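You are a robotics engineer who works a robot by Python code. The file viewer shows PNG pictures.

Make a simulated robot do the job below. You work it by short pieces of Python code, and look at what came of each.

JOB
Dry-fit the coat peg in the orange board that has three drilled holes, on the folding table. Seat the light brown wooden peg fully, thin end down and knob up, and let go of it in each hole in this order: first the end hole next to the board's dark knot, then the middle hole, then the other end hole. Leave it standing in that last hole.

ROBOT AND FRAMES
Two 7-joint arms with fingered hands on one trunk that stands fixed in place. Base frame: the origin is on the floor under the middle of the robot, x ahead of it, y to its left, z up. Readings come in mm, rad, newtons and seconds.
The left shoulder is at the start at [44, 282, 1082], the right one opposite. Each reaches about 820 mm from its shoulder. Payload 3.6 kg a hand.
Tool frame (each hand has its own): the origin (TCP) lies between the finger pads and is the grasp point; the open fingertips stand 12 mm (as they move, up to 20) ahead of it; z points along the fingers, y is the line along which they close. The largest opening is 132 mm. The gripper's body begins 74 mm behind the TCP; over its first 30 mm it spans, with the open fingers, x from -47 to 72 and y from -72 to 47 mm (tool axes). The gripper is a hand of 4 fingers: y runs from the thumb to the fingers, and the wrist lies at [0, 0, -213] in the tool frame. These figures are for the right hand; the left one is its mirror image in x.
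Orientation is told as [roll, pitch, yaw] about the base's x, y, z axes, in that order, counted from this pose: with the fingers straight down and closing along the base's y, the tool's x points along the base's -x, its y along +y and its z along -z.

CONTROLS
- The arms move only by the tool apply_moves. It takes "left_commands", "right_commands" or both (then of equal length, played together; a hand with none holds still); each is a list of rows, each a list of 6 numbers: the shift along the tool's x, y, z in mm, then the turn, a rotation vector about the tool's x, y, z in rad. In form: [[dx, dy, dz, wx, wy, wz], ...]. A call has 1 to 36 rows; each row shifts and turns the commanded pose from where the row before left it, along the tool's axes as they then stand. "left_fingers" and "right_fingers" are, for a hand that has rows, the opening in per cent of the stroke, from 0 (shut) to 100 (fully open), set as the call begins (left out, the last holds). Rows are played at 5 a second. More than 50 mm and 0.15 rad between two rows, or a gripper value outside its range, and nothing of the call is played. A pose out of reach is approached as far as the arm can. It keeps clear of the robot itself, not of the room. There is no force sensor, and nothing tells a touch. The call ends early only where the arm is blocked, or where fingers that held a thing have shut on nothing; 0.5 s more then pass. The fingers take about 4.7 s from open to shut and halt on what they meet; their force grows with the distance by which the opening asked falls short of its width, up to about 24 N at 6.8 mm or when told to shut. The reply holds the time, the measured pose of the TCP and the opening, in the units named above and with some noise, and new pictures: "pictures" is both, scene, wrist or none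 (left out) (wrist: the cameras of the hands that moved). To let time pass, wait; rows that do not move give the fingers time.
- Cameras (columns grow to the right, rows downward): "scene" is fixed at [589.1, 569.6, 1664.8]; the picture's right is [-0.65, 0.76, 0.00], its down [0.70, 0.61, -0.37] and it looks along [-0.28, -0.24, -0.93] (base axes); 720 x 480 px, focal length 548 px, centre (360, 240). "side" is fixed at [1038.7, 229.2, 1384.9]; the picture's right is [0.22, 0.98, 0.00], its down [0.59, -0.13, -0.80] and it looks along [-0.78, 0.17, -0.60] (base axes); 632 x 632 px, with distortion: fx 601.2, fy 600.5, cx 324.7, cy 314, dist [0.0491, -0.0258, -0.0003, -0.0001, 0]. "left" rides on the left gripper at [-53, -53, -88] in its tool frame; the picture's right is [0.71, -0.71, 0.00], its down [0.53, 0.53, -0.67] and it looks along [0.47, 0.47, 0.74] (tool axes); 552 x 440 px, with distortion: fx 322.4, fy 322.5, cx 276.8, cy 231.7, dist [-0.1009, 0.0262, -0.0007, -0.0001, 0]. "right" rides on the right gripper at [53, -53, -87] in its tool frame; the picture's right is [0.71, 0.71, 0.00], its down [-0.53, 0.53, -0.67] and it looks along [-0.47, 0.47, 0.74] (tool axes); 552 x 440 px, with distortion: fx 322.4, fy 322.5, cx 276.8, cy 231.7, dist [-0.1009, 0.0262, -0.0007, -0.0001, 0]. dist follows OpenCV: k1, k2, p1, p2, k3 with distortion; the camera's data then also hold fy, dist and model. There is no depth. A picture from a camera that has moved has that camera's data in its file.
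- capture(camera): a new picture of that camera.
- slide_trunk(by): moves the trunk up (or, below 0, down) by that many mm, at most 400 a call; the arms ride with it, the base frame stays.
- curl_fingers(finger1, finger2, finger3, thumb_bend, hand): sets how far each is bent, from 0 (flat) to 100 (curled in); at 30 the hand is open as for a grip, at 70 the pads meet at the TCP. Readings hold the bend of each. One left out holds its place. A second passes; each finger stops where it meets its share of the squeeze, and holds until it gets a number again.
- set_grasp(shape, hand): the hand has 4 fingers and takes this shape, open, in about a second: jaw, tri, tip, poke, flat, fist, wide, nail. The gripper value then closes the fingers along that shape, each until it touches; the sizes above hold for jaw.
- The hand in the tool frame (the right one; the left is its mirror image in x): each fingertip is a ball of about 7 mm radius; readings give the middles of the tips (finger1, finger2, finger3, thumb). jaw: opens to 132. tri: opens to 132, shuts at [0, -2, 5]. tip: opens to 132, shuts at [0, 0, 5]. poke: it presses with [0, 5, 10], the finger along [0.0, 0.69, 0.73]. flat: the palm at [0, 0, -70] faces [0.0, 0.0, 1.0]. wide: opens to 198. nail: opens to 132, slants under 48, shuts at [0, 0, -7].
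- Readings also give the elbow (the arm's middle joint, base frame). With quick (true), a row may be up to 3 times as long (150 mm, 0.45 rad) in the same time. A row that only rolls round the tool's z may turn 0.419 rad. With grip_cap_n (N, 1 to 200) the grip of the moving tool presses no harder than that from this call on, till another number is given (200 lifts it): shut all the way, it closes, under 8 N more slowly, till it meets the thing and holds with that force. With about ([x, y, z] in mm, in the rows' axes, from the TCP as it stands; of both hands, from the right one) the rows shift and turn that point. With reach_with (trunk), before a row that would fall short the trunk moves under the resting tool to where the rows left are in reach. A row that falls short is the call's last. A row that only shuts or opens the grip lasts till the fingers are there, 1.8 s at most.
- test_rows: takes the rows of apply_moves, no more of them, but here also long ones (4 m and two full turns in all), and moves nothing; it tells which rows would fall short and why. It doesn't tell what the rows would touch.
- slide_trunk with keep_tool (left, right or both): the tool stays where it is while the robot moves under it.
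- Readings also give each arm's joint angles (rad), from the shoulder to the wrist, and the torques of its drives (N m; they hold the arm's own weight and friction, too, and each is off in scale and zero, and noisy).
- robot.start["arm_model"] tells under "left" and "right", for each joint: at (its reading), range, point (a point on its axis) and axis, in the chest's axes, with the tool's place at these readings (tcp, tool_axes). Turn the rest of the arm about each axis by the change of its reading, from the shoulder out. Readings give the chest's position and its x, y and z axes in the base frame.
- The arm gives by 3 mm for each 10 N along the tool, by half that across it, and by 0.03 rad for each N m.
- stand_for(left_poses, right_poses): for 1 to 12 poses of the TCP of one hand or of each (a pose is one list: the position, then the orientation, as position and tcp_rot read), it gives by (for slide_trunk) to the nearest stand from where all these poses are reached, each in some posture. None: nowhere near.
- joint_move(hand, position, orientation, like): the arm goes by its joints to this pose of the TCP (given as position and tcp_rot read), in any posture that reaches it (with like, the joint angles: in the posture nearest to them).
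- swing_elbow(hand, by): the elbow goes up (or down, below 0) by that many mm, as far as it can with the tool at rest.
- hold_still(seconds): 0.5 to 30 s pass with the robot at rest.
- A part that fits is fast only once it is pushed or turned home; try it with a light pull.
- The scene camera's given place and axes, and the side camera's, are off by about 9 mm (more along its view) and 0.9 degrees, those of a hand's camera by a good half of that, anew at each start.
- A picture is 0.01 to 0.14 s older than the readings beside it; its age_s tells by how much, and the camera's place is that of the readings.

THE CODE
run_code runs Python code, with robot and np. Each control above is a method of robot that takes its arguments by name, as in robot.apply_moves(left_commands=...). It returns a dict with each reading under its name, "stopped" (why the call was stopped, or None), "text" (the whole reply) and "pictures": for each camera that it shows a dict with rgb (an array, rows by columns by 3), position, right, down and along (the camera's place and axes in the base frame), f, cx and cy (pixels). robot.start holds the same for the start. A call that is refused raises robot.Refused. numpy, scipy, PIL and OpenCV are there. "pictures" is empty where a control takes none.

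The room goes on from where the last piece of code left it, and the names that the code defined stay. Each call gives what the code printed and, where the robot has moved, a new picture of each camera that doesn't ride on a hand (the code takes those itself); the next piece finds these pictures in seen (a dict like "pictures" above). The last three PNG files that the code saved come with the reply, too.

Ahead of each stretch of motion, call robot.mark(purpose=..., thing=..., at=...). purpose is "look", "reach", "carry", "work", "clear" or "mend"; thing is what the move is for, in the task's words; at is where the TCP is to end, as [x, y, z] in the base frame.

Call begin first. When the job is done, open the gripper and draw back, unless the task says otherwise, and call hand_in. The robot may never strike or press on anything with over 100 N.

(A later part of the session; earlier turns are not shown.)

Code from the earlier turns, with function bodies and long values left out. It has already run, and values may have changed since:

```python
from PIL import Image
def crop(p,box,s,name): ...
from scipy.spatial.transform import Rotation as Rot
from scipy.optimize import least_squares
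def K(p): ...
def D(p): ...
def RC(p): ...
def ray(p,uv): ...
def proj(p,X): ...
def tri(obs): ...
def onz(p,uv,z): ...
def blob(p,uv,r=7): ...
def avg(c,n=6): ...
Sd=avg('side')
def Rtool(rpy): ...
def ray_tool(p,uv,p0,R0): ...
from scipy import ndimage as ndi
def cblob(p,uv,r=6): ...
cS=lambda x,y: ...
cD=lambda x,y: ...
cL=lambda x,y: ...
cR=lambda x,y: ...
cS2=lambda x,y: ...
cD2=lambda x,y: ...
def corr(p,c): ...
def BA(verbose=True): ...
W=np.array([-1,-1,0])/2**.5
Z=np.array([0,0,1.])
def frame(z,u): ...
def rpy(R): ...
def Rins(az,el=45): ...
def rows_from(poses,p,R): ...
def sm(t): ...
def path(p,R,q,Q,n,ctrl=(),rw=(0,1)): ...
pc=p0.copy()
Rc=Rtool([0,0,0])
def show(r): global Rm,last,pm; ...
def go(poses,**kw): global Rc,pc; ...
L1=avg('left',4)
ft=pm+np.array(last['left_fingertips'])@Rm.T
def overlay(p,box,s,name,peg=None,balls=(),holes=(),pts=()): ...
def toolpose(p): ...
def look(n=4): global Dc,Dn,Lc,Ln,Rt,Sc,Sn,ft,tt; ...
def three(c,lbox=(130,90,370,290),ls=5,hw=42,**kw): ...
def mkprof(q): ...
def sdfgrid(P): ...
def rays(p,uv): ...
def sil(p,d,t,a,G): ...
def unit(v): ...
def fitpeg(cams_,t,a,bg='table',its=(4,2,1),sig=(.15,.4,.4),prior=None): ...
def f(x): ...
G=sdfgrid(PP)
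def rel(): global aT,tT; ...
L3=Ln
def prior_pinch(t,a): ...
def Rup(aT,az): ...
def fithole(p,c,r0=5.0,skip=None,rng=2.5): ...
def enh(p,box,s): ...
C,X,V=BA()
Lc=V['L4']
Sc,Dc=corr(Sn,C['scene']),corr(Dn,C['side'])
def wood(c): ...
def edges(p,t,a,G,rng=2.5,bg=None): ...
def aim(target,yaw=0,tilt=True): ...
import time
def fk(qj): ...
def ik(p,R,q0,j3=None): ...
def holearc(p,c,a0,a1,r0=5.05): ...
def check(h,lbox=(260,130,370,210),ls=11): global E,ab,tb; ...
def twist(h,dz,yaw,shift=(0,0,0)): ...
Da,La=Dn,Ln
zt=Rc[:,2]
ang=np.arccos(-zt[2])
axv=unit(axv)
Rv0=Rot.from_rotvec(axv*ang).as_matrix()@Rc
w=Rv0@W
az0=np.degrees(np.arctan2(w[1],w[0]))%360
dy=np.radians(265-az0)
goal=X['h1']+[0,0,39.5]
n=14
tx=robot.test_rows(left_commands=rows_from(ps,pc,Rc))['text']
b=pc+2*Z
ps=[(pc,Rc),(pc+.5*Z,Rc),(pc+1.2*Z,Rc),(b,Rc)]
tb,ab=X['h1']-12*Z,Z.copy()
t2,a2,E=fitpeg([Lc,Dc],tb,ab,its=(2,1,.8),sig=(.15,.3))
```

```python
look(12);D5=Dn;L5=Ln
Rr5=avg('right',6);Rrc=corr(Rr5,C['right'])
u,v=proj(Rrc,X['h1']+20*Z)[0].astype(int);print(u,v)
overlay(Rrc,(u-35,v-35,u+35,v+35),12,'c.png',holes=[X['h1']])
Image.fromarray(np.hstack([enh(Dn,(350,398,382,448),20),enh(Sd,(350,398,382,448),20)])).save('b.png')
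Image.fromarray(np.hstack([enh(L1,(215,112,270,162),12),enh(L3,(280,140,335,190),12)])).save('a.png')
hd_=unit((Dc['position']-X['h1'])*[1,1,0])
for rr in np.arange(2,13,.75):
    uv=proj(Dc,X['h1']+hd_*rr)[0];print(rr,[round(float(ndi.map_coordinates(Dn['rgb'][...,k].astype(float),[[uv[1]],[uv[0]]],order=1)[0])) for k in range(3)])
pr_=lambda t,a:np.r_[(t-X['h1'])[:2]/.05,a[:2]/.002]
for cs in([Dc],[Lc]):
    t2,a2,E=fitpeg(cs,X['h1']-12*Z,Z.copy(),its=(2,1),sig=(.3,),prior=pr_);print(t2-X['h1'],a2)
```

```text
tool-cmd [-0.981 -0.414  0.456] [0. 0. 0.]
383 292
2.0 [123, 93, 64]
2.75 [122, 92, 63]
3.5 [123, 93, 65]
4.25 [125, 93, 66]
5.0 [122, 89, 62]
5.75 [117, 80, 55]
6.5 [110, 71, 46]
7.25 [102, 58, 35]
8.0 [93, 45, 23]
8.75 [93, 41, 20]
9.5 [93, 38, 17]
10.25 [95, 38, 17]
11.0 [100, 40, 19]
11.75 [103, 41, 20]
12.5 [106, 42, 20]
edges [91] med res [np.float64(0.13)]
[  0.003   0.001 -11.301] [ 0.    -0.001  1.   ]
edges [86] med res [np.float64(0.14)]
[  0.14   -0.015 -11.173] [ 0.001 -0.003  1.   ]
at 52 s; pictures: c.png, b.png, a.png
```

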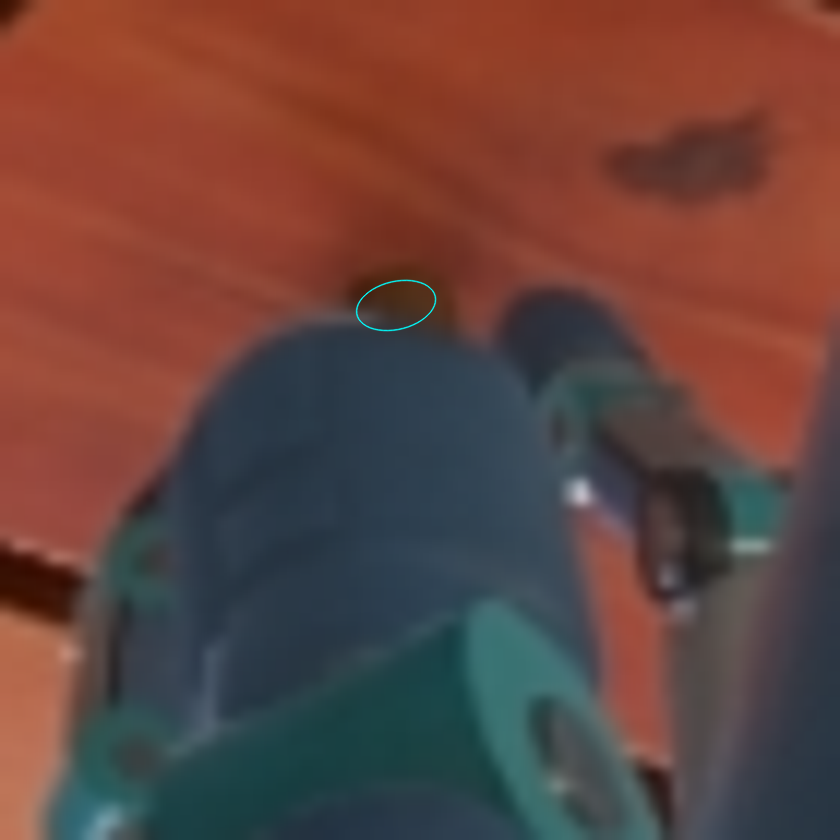

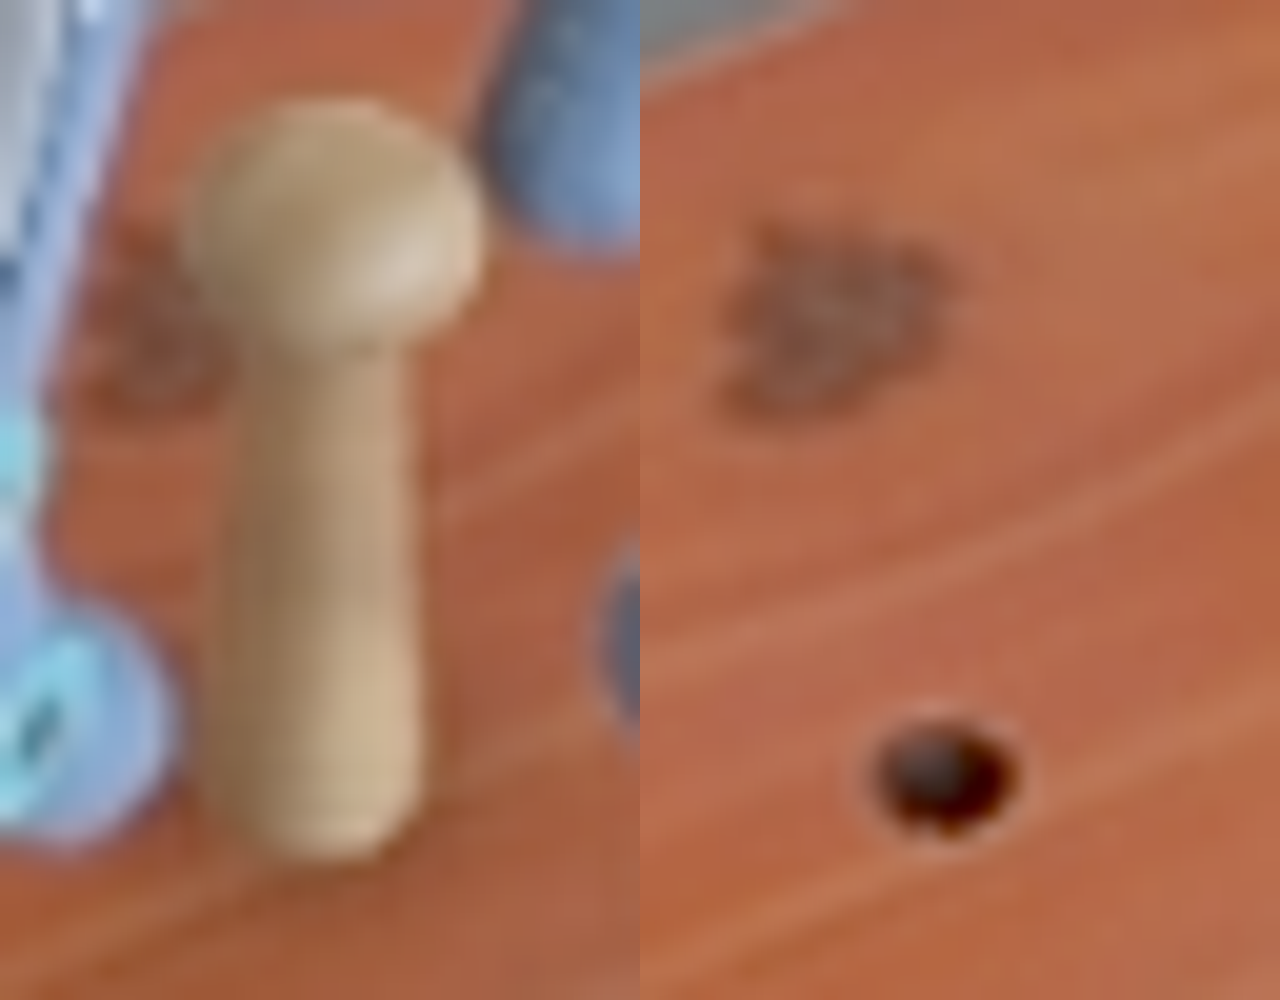

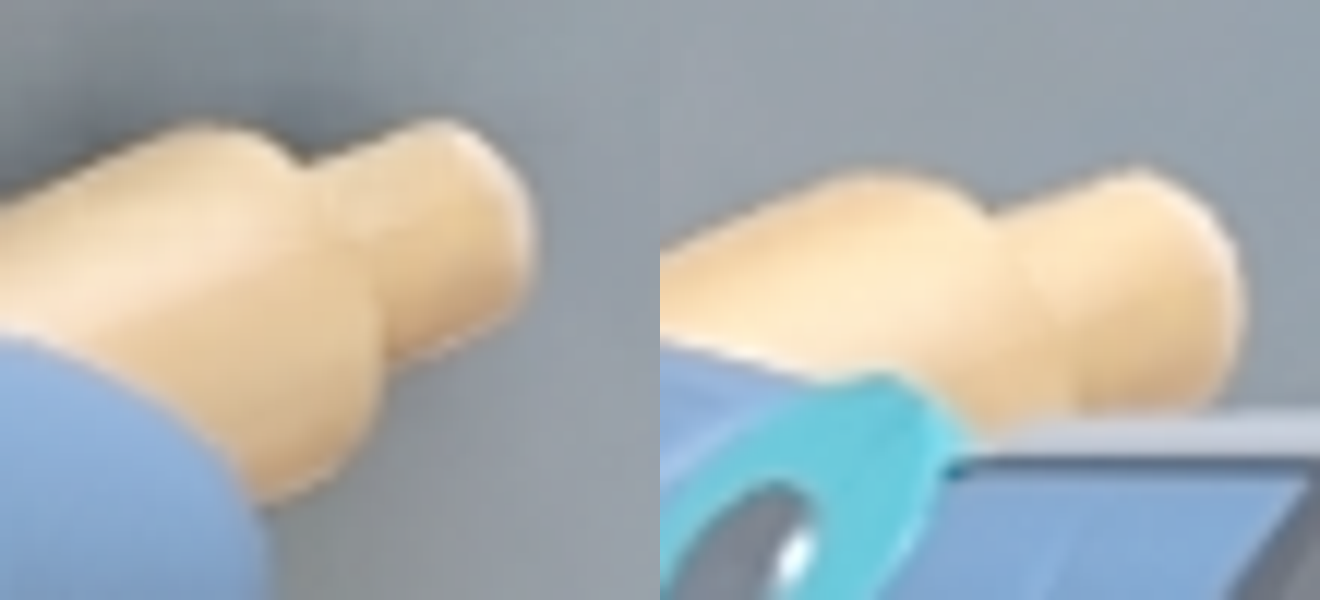

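```python
q=pc+[1.0,.3,0]
robot.mark(purpose='reach',thing='light brown wooden peg standing in the first hole',at=q.round(1).tolist())
r=go(path(pc,Rc,q,Rc,2)+[(q,Rc)]*8,left_fingers=0,grip_cap_n=16);time.sleep(.8)
look(8)
three(X['h1']+30*Z,lbox=(160,90,370,290),peg=(X['h1']-11.2*Z,Z),holes=[X['h1']],balls=ft)
Image.fromarray(np.hstack([enh(D5,(350,398,382,448),20),enh(Dn,(350,398,382,448),20)])).save('c.png')
L6,D6=Ln,Dn
```

```text
stopped None t 55.5 pos [512.5 399.  793.4] err [-2.7  -1.16  1.83] rot err [0.    0.001 0.001]
  left_finger_gap 3.2
  left_bend [68.0, 67.0, 69.0, 70.0]
  left_fingertips [[-10.2, 0.3, 5.6], [0.0, 10.2, 5.7], [8.6, 0.1, 4.7], [-0.3, -7.9, 6.3]]
  left_joint angles [1.368, 1.204, -1.567, 1.468, -1.447, 1.199, -1.925]
  left_joint torques [12.12, 4.94, 4.67, -0.12, -0.02, 0.14, 0.05]
  left_elbow [267.4, 505.6, 1109.4]
  chest position [13.2, 0.8, 1080.7]
tool-cmd [-1.214 -2.21   0.857] [ 0.001  0.001 -0.001]
at 56 s; pictures: scene, side, a.png, b.png, c.png
```

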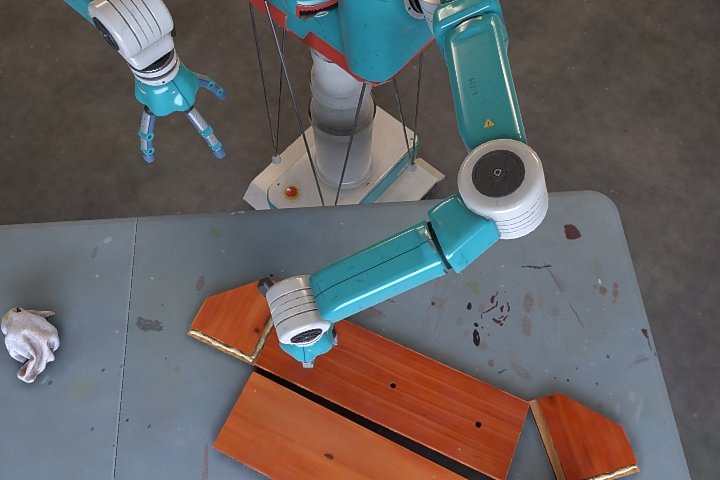

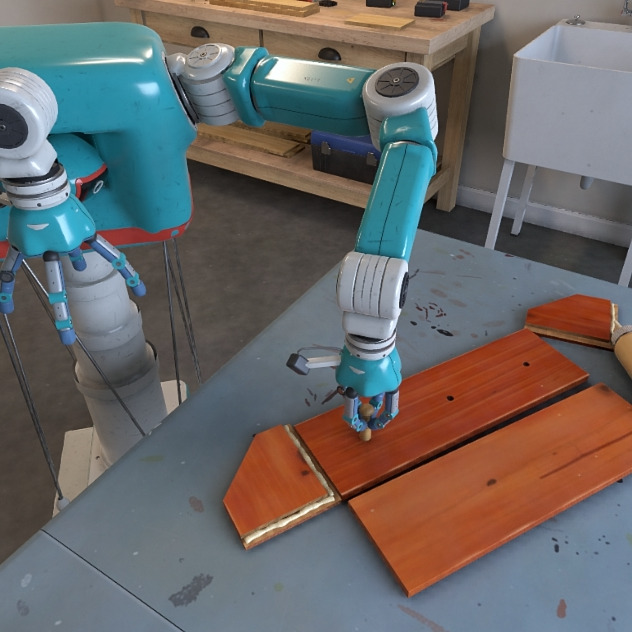

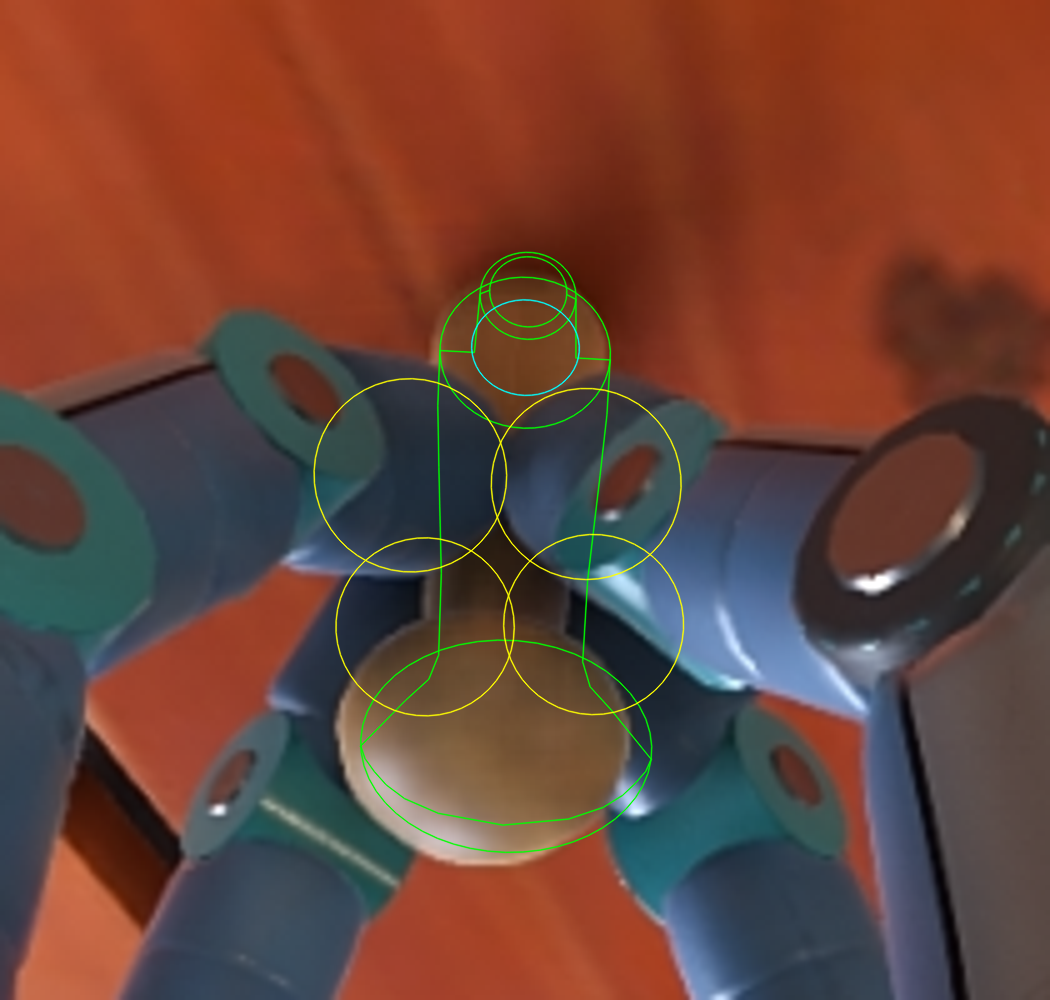

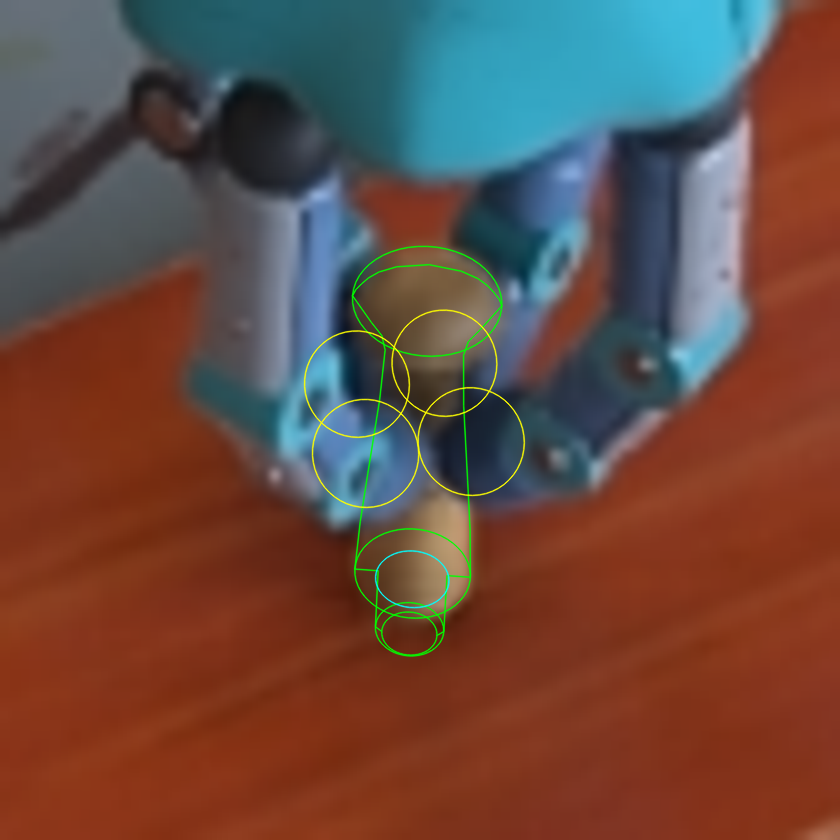

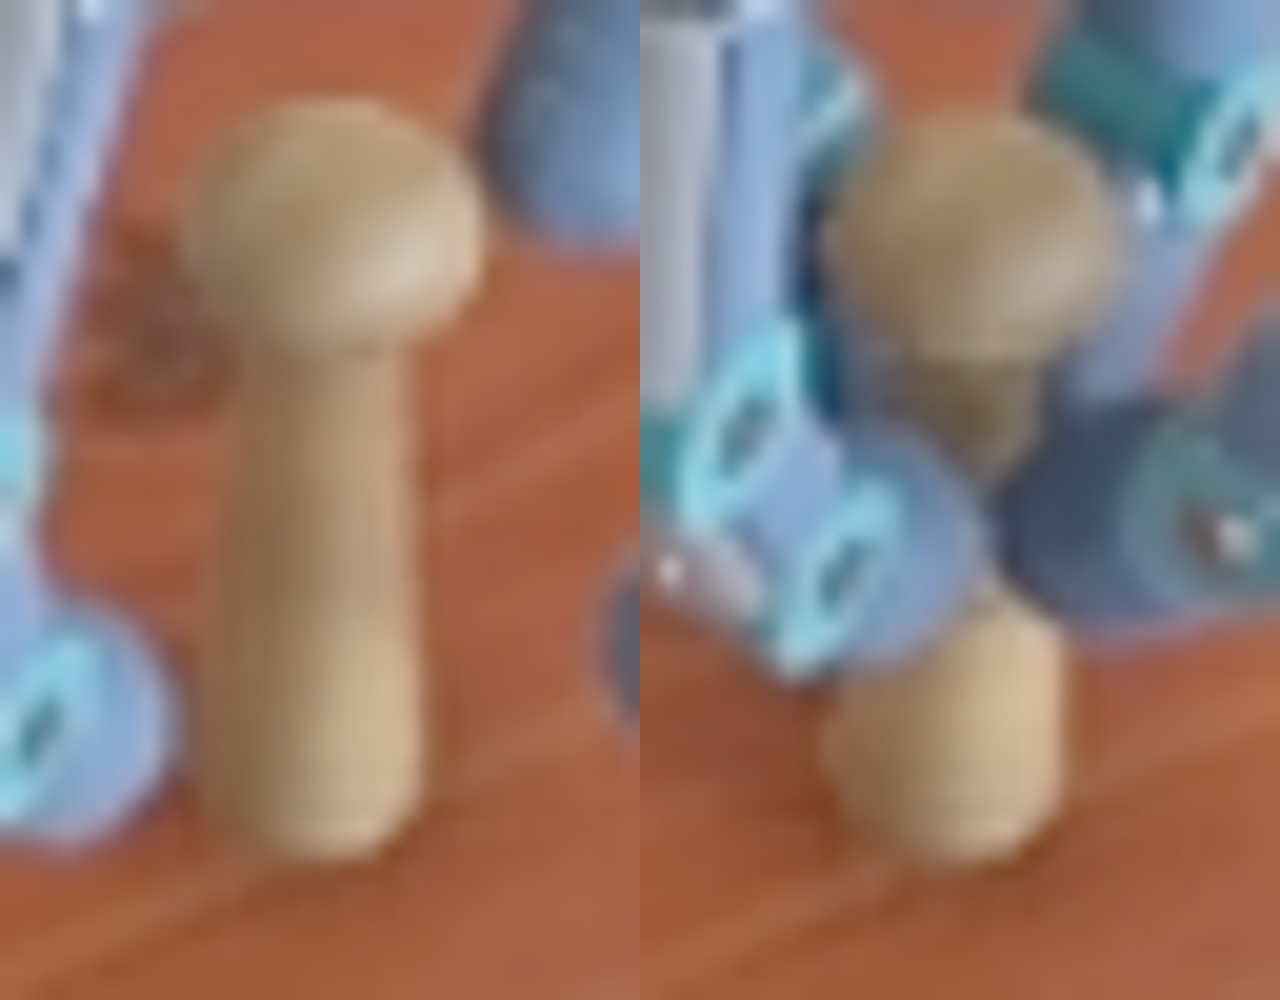

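```python
pseat=pc.copy()
q=pc-3.5*Z+[-.4,0,0]
robot.mark(purpose='work',thing='press the peg home in the first hole',at=q.round(1).tolist())
r=go(path(pc,Rc,q,Rc,3));time.sleep(.5)
look(8)
Image.fromarray(np.hstack([enh(L6,(205,110,315,280),6),enh(Ln,(205,110,315,280),6)])).save('a.png')
Image.fromarray(np.hstack([enh(D6,(350,398,382,448),20),enh(Dn,(350,398,382,448),20)])).save('c.png')
def shoulder(Dp,h):
    Dc=corr(Dp,C['side']);hd_=unit((Dc['position']-X[h])*[1,1,0]);out=[]
    for an in(-.5,-.25,0,.25,.5,.75):
        rr=np.arange(3,10.5,.05);uv=proj(Dc,X[h]+rr[:,None]*Rot.from_rotvec(an*Z).apply(hd_))
        v=ndi.map_coordinates(Dp['rgb'][...,1].astype(float),[uv[:,1],uv[:,0]],order=1);out.append(rr[np.argmax(v<(v[:20].mean()+v[-20:].mean())/2)])
    return np.round(out,2),np.mean(out).round(2)
for p in(Da,D5,D6,Dn):print(shoulder(p,'h1'))
```

```text
stopped None t 56.6 pos [512.1 398.9 793. ] err [-2.7  -1.26  4.93] rot err [-0.    -0.003  0.002]
  left_finger_gap 3.3
  left_bend [68.0, 67.0, 69.0, 70.0]
  left_fingertips [[-10.2, 0.3, 5.6], [0.0, 10.2, 5.7], [8.6, 0.1, 4.7], [-0.3, -7.9, 6.3]]
  left_joint angles [1.367, 1.206, -1.566, 1.47, -1.449, 1.196, -1.923]
  left_joint torques [10.21, 4.36, 3.53, 0.27, -0.06, 0.04, 0.06]
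  left_elbow [267.4, 505.6, 1109.4]
  chest position [12.7, 0.6, 1080.8]
tool-cmd [-1.348 -2.725  4.856] [ 0.    -0.001 -0.001]
(array([5.4 , 6.4 , 6.7 , 6.75, 6.8 , 7.2 ]), np.float64(6.54))
(array([5.45, 6.4 , 6.85, 7.05, 7.35, 7.45]), np.float64(6.76))
(array([5.4 , 6.55, 6.9 , 7.25, 7.35, 7.4 ]), np.float64(6.81))
(array([5.55, 6.6 , 7.  , 7.3 , 7.35, 7.4 ]), np.float64(6.87))
at 57 s; pictures: scene, side, a.png, c.png
```

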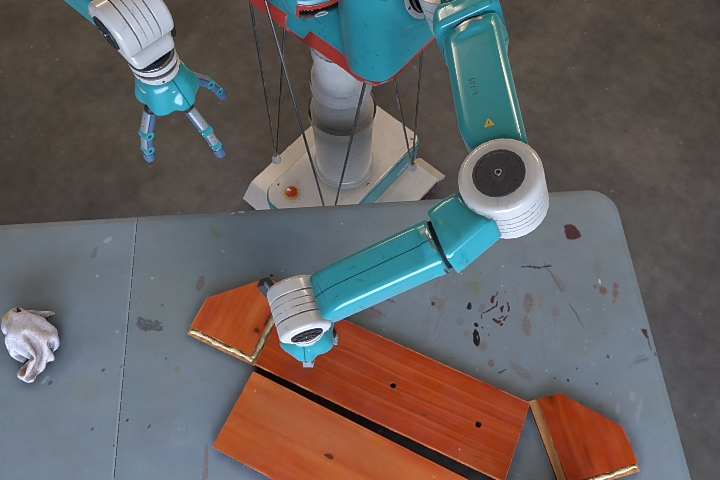

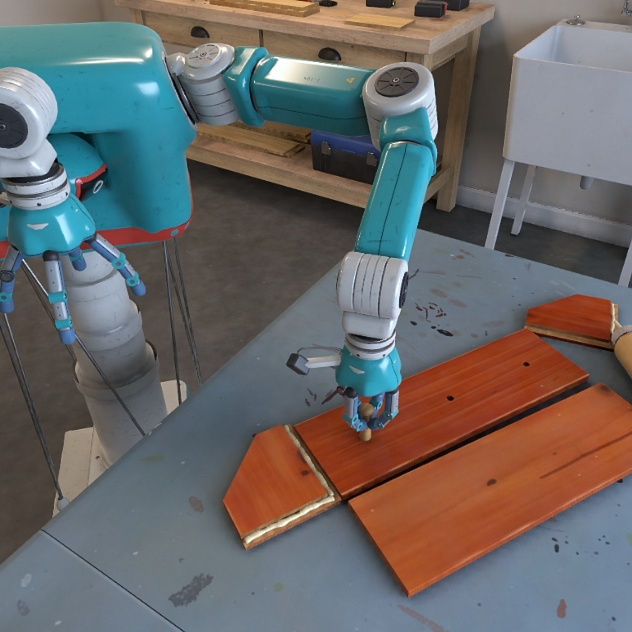

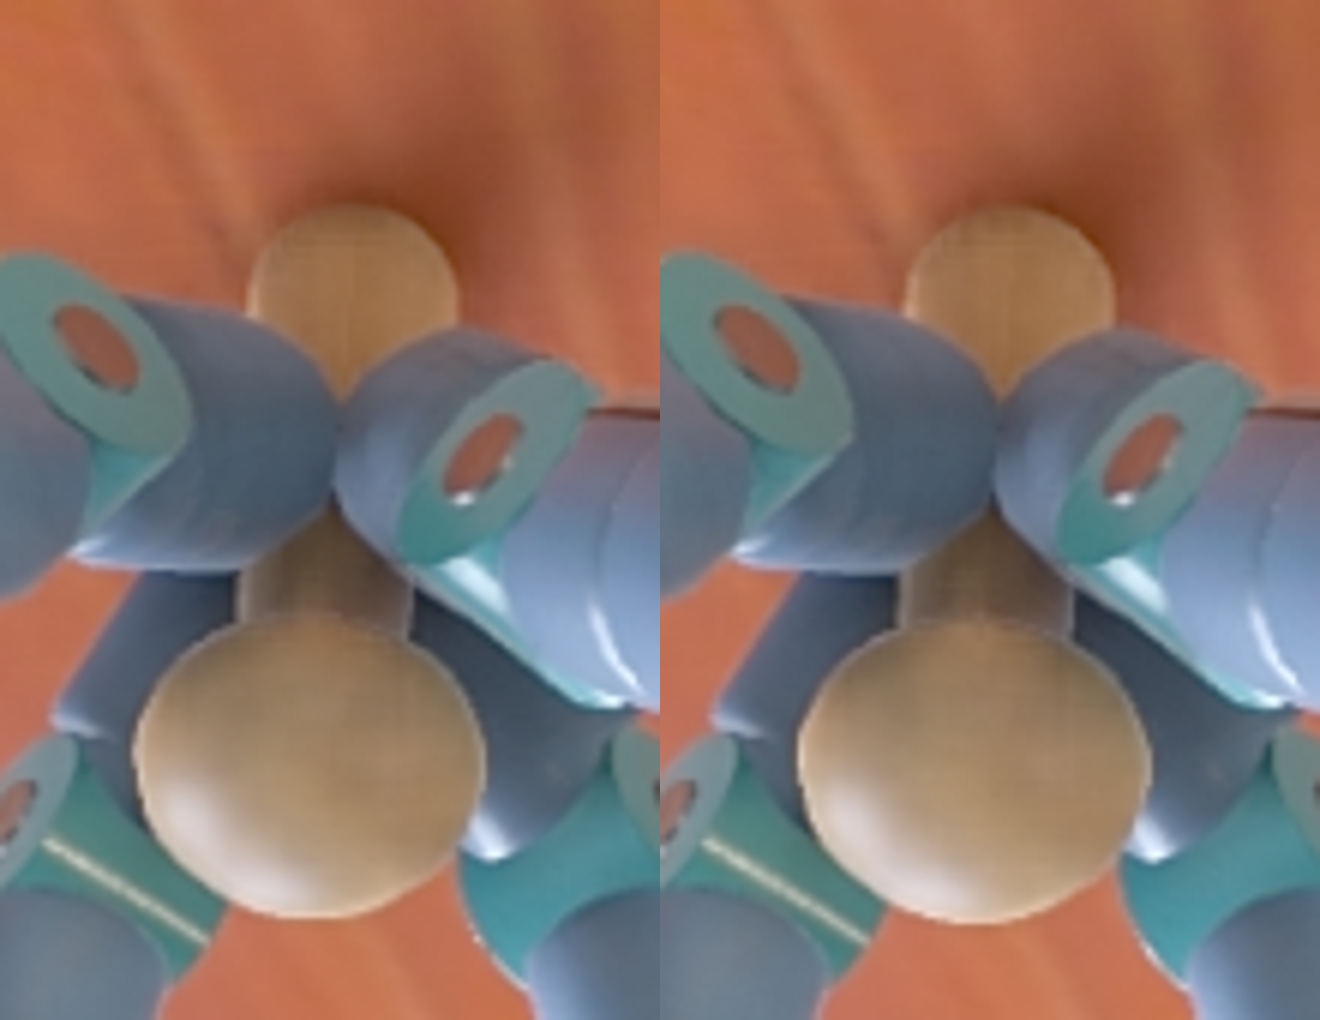

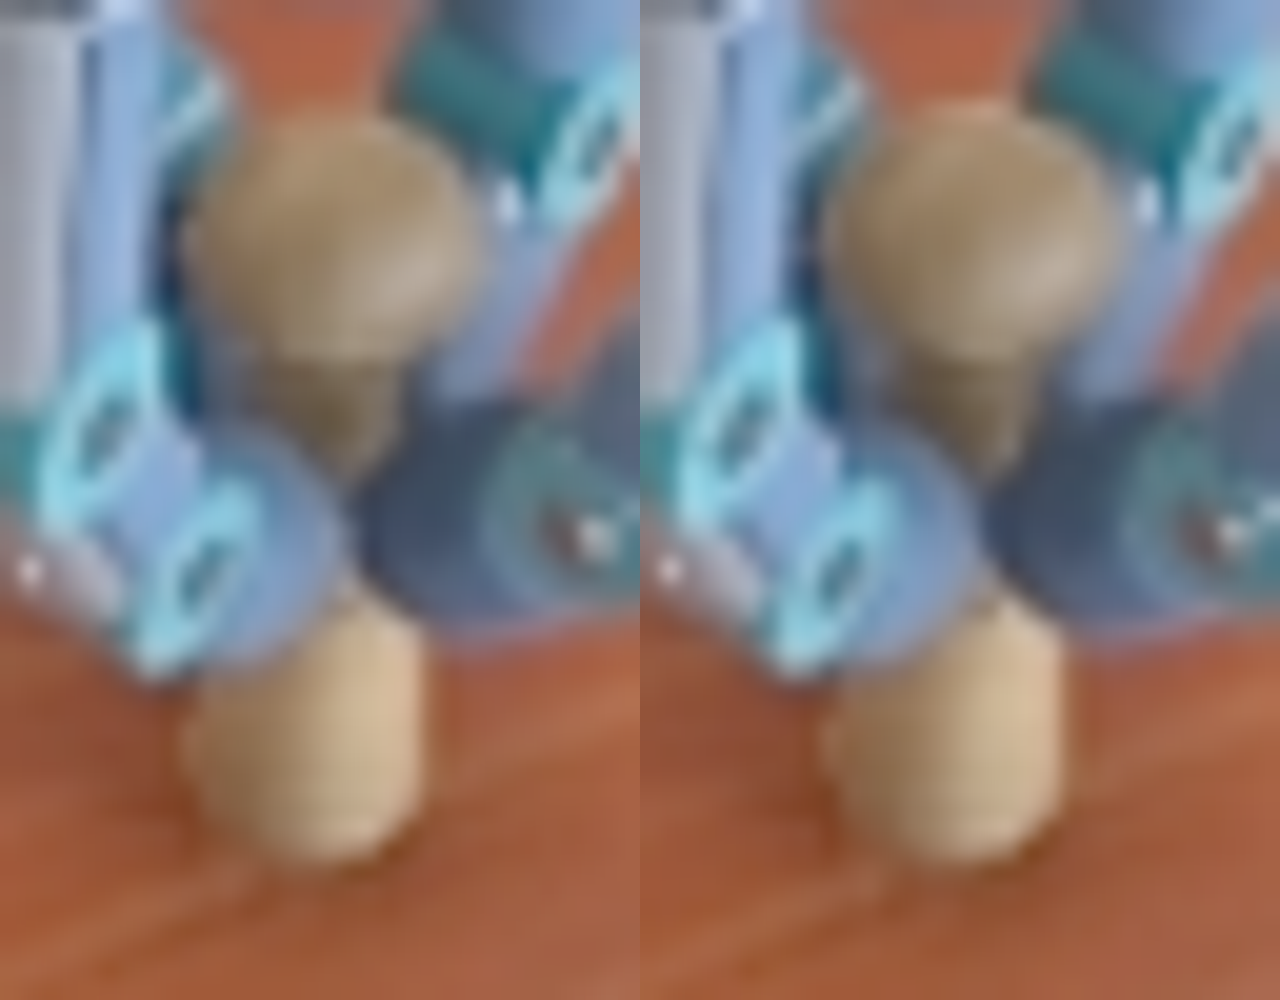

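```python
L7,D7=Ln,Dn
robot.mark(purpose='carry',thing='light brown wooden peg to the middle hole',at=(X['h2']+[0,0,39.5]).round(1).tolist())
q=np.r_[pc[:2],pseat[2]+22]
r=go(path(pc,Rc,q,Rc,9));time.sleep(.4)
look(8)
print([fithole(Dc,X[h],rng=4)[0]-X[h] for h in('h1','h2','h3')])
tb,ab,E=fitpeg([Lc,Dc],X['h1']+10.8*Z,Z.copy(),its=(3,1.5,.8),sig=(.15,.3));rel()
three(X['h1']+35*Z,lbox=(160,90,370,290),peg=(tb,ab),holes=[X['h1']]);crop(Ln,(0,0,552,440),2,'c.png')
```

```text
stopped None t 58.9 pos [514.6 400.1 814.3] err [-0.2  -0.06  0.73] rot err [-0.001  0.002 -0.   ]
  left_finger_gap 3.3
  left_bend [68.0, 68.0, 70.0, 70.0]
  left_fingertips [[-10.2, 0.3, 5.6], [0.0, 10.2, 5.7], [7.5, -0.1, 5.0], [-0.3, -7.9, 6.3]]
  left_joint angles [1.398, 1.229, -1.55, 1.485, -1.431, 1.243, -1.927]
  left_joint torques [12.46, 4.99, 5.03, -0.31, 0.03, 0.2, 0.04]
  left_elbow [260.3, 509.3, 1116.2]
  chest position [13.3, 0.9, 1080.7]
tool-cmd [1.063 0.024 0.984] [0.001 0.001 0.   ]
[array([-0.158, -0.227,  0.   ]), array([-0.223, -0.025,  0.   ]), array([0.09 , 0.027, 0.   ])]
edges [52, 67] med res [np.float64(0.08), np.float64(0.13)]
tip [515.835 399.801 759.728] axis [0.019 0.001 1.   ] | tool uwz tip [-0.039  0.425 54.829] axis [-0.018 -0.004 -1.   ] elev 88.9452551531068
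  finger s,lat,up [49.3  6.8 -6.5] R 5.3
  finger s,lat,up [49.3 -7.5 -6.3] R 5.3
  finger s,lat,up [49.7 -5.5  6.3] R 5.3
  finger s,lat,up [48.4  5.5  6.3] R 5.4
at 59 s; pictures: scene, side, a.png, b.png, c.png
```

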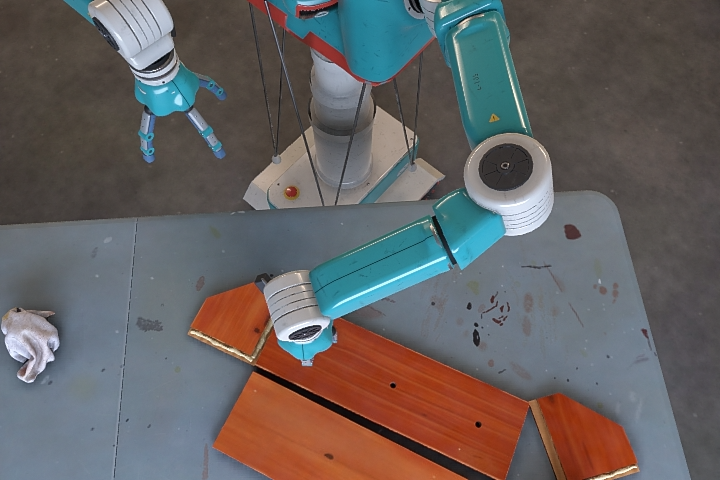

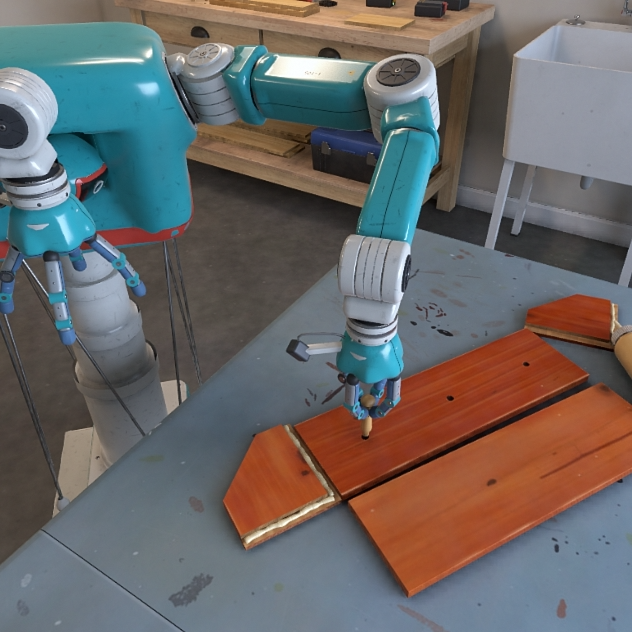

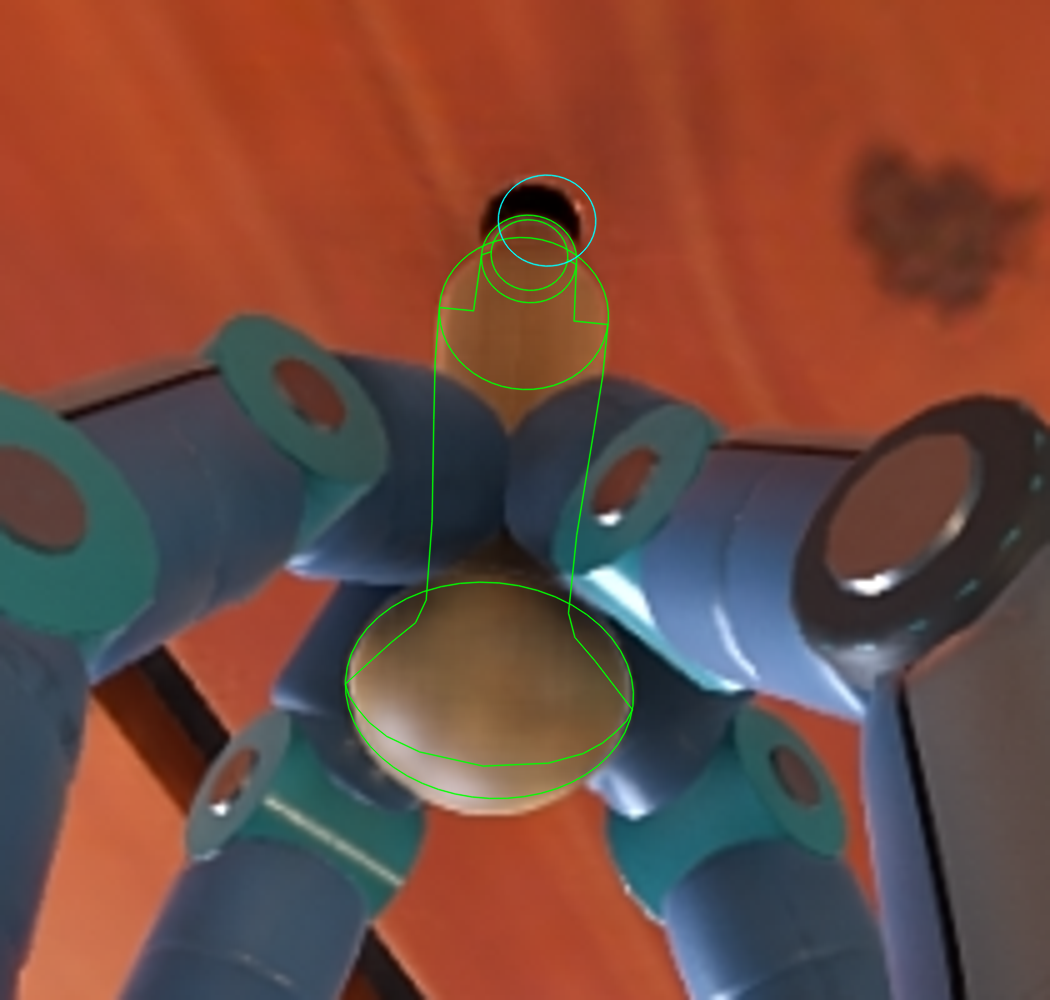

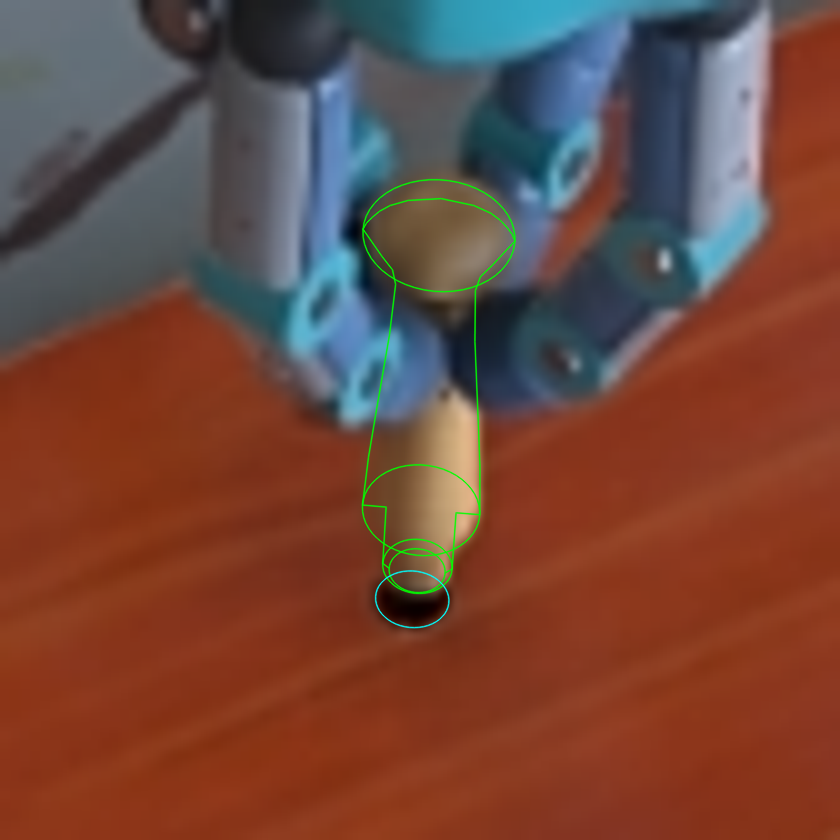

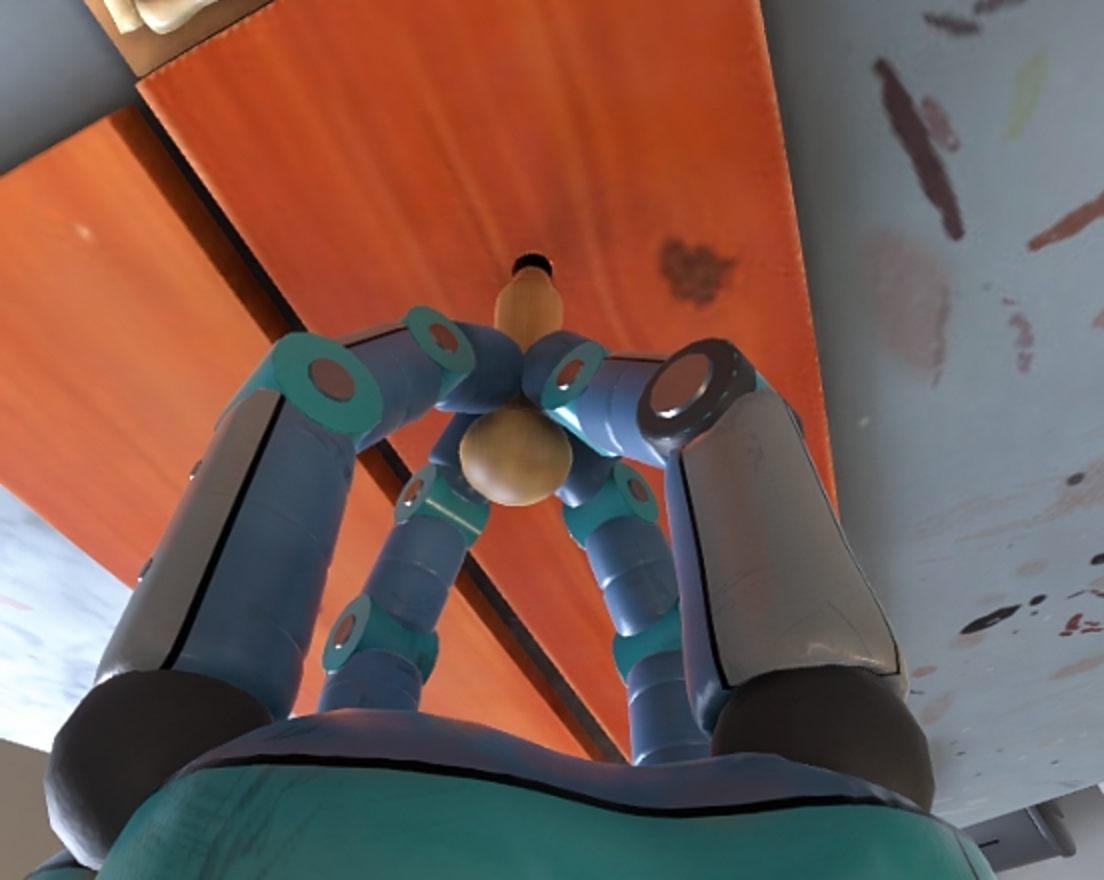

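```python
def holearc(p,c,r0=5.15):
    im=p['rgb'].astype(float)[...,0];c=np.array(c,float)
    for rg in(3.5,2,2):
        pts=[]
        for an in np.linspace(0,2*np.pi,72,endpoint=False):
            rr=np.arange(r0-rg,r0+rg,.05);P=c+rr[:,None]*[np.cos(an),np.sin(an),0];uv=proj(p,P)
            v=ndi.map_coordinates(im,[uv[:,1],uv[:,0]],order=1);o=p['rgb'][int(round(uv[-1,1])),int(round(uv[-1,0]))].astype(float)
            if o[1]>.48*o[0] or v.min()>38 or v[-1]<70: continue
            k=np.nonzero(v<(v[-8:].mean()+v.min())/2)[0][-1];pts.append(P[k,:2])
        pts=np.array(pts);s=least_squares(lambda x:np.r_[np.linalg.norm(pts-x[:2],axis=1)-x[2],x[2]-r0],[*c[:2],r0],loss='cauchy',f_scale=.2);c[:2]=s.x[:2]
    print('arc',len(pts),s.x[2].round(2),np.std(s.fun).round(2));return c
def measure(h,n=8):
    global tb,ab,E,tt
    look(n);d=holearc(Lc,X[h])-X[h];Lc['position']=Lc['position']-d;tt=tt-d;print('tool-cmd corrected',tt-pc)
    tb,ab,E=fitpeg([Lc,Dc],tt+Rt@tT,Rt@aT,its=(2.5,1.2,.8),sig=(.15,.3));rel();print('tip-hole',tb-X[h])
    three(X[h]+30*Z,lbox=(210,110,320,265),ls=7,hw=32,peg=(tb,ab),holes=[X[h]])
    Image.fromarray(enh(Ln,(235,115,295,170),16)).save('c.png')
measure('h1')
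q,Q=aim(X['h2']+5*Z)
r=go(path(pc,Rc,q,Q,11,ctrl=[pc+[-6,20,14],q+[6,-20,16]]));time.sleep(.6)
measure('h2')
```

```text
tool-cmd [1.063 0.024 0.984] [0.001 0.001 0.   ]
arc 34 5.08 0.08
tool-cmd corrected [-0.703 -0.942  0.984]
edges [52, 69] med res [np.float64(0.13), np.float64(0.2)]
tip [514.348 400.172 758.186] axis [0.018 0.003 1.   ] | tool uwz tip [-0.201 -0.93  56.371] axis [-0.017 -0.005 -1.   ] elev 88.98949621002714
  finger s,lat,up [50.8  8.2 -6.4] R 5.2
  finger s,lat,up [50.8 -6.  -6.2] R 5.2
  finger s,lat,up [51.3 -4.   6.4] R 5.1
  finger s,lat,up [49.9  7.   6.4] R 5.3
tip-hole [0.146 0.313 6.114]
stopped None t 61.6 pos [471.9 540.5 812.4] err [ 0.67 -0.09 -0.04] rot err [0.002 0.001 0.001]
  left_finger_gap 3.2
  left_bend [69.0, 67.0, 70.0, 70.0]
  left_fingertips [[-10.2, 0.3, 5.6], [0.0, 10.2, 5.7], [7.5, -0.1, 5.0], [-0.3, -7.9, 6.3]]
  left_joint angles [1.26, 1.477, -1.517, 1.414, -1.365, 1.189, -2.278]
  left_joint torques [10.13, 6.37, 4.92, -0.46, 0.04, 0.27, 0.08]
  left_elbow [193.4, 555.9, 1122.4]
  chest position [13.2, 0.9, 1080.7]
tool-cmd [-0.809 -0.699  0.184] [0.003 0.001 0.001]
arc 30 4.94 0.1
tool-cmd corrected [-0.832 -0.392  0.184]
edges [49, 70] med res [np.float64(0.07), np.float64(0.29)]
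tip [471.402 540.914 756.742] axis [0.003 0.001 1.   ] | tool uwz tip [-0.023 -0.418 55.897] axis [-0.019 -0.008 -1.   ] elev 88.81341012572707
  finger s,lat,up [50.4  7.8 -6.4] R 5.2
  finger s,lat,up [50.4 -6.4 -6.2] R 5.2
  finger s,lat,up [50.8 -4.4  6.4] R 5.2
  finger s,lat,up [49.4  6.6  6.3] R 5.3
tip-hole [-0.38   0.154  4.669]
at 62 s; pictures: scene, side, a.png, b.png, c.png
```

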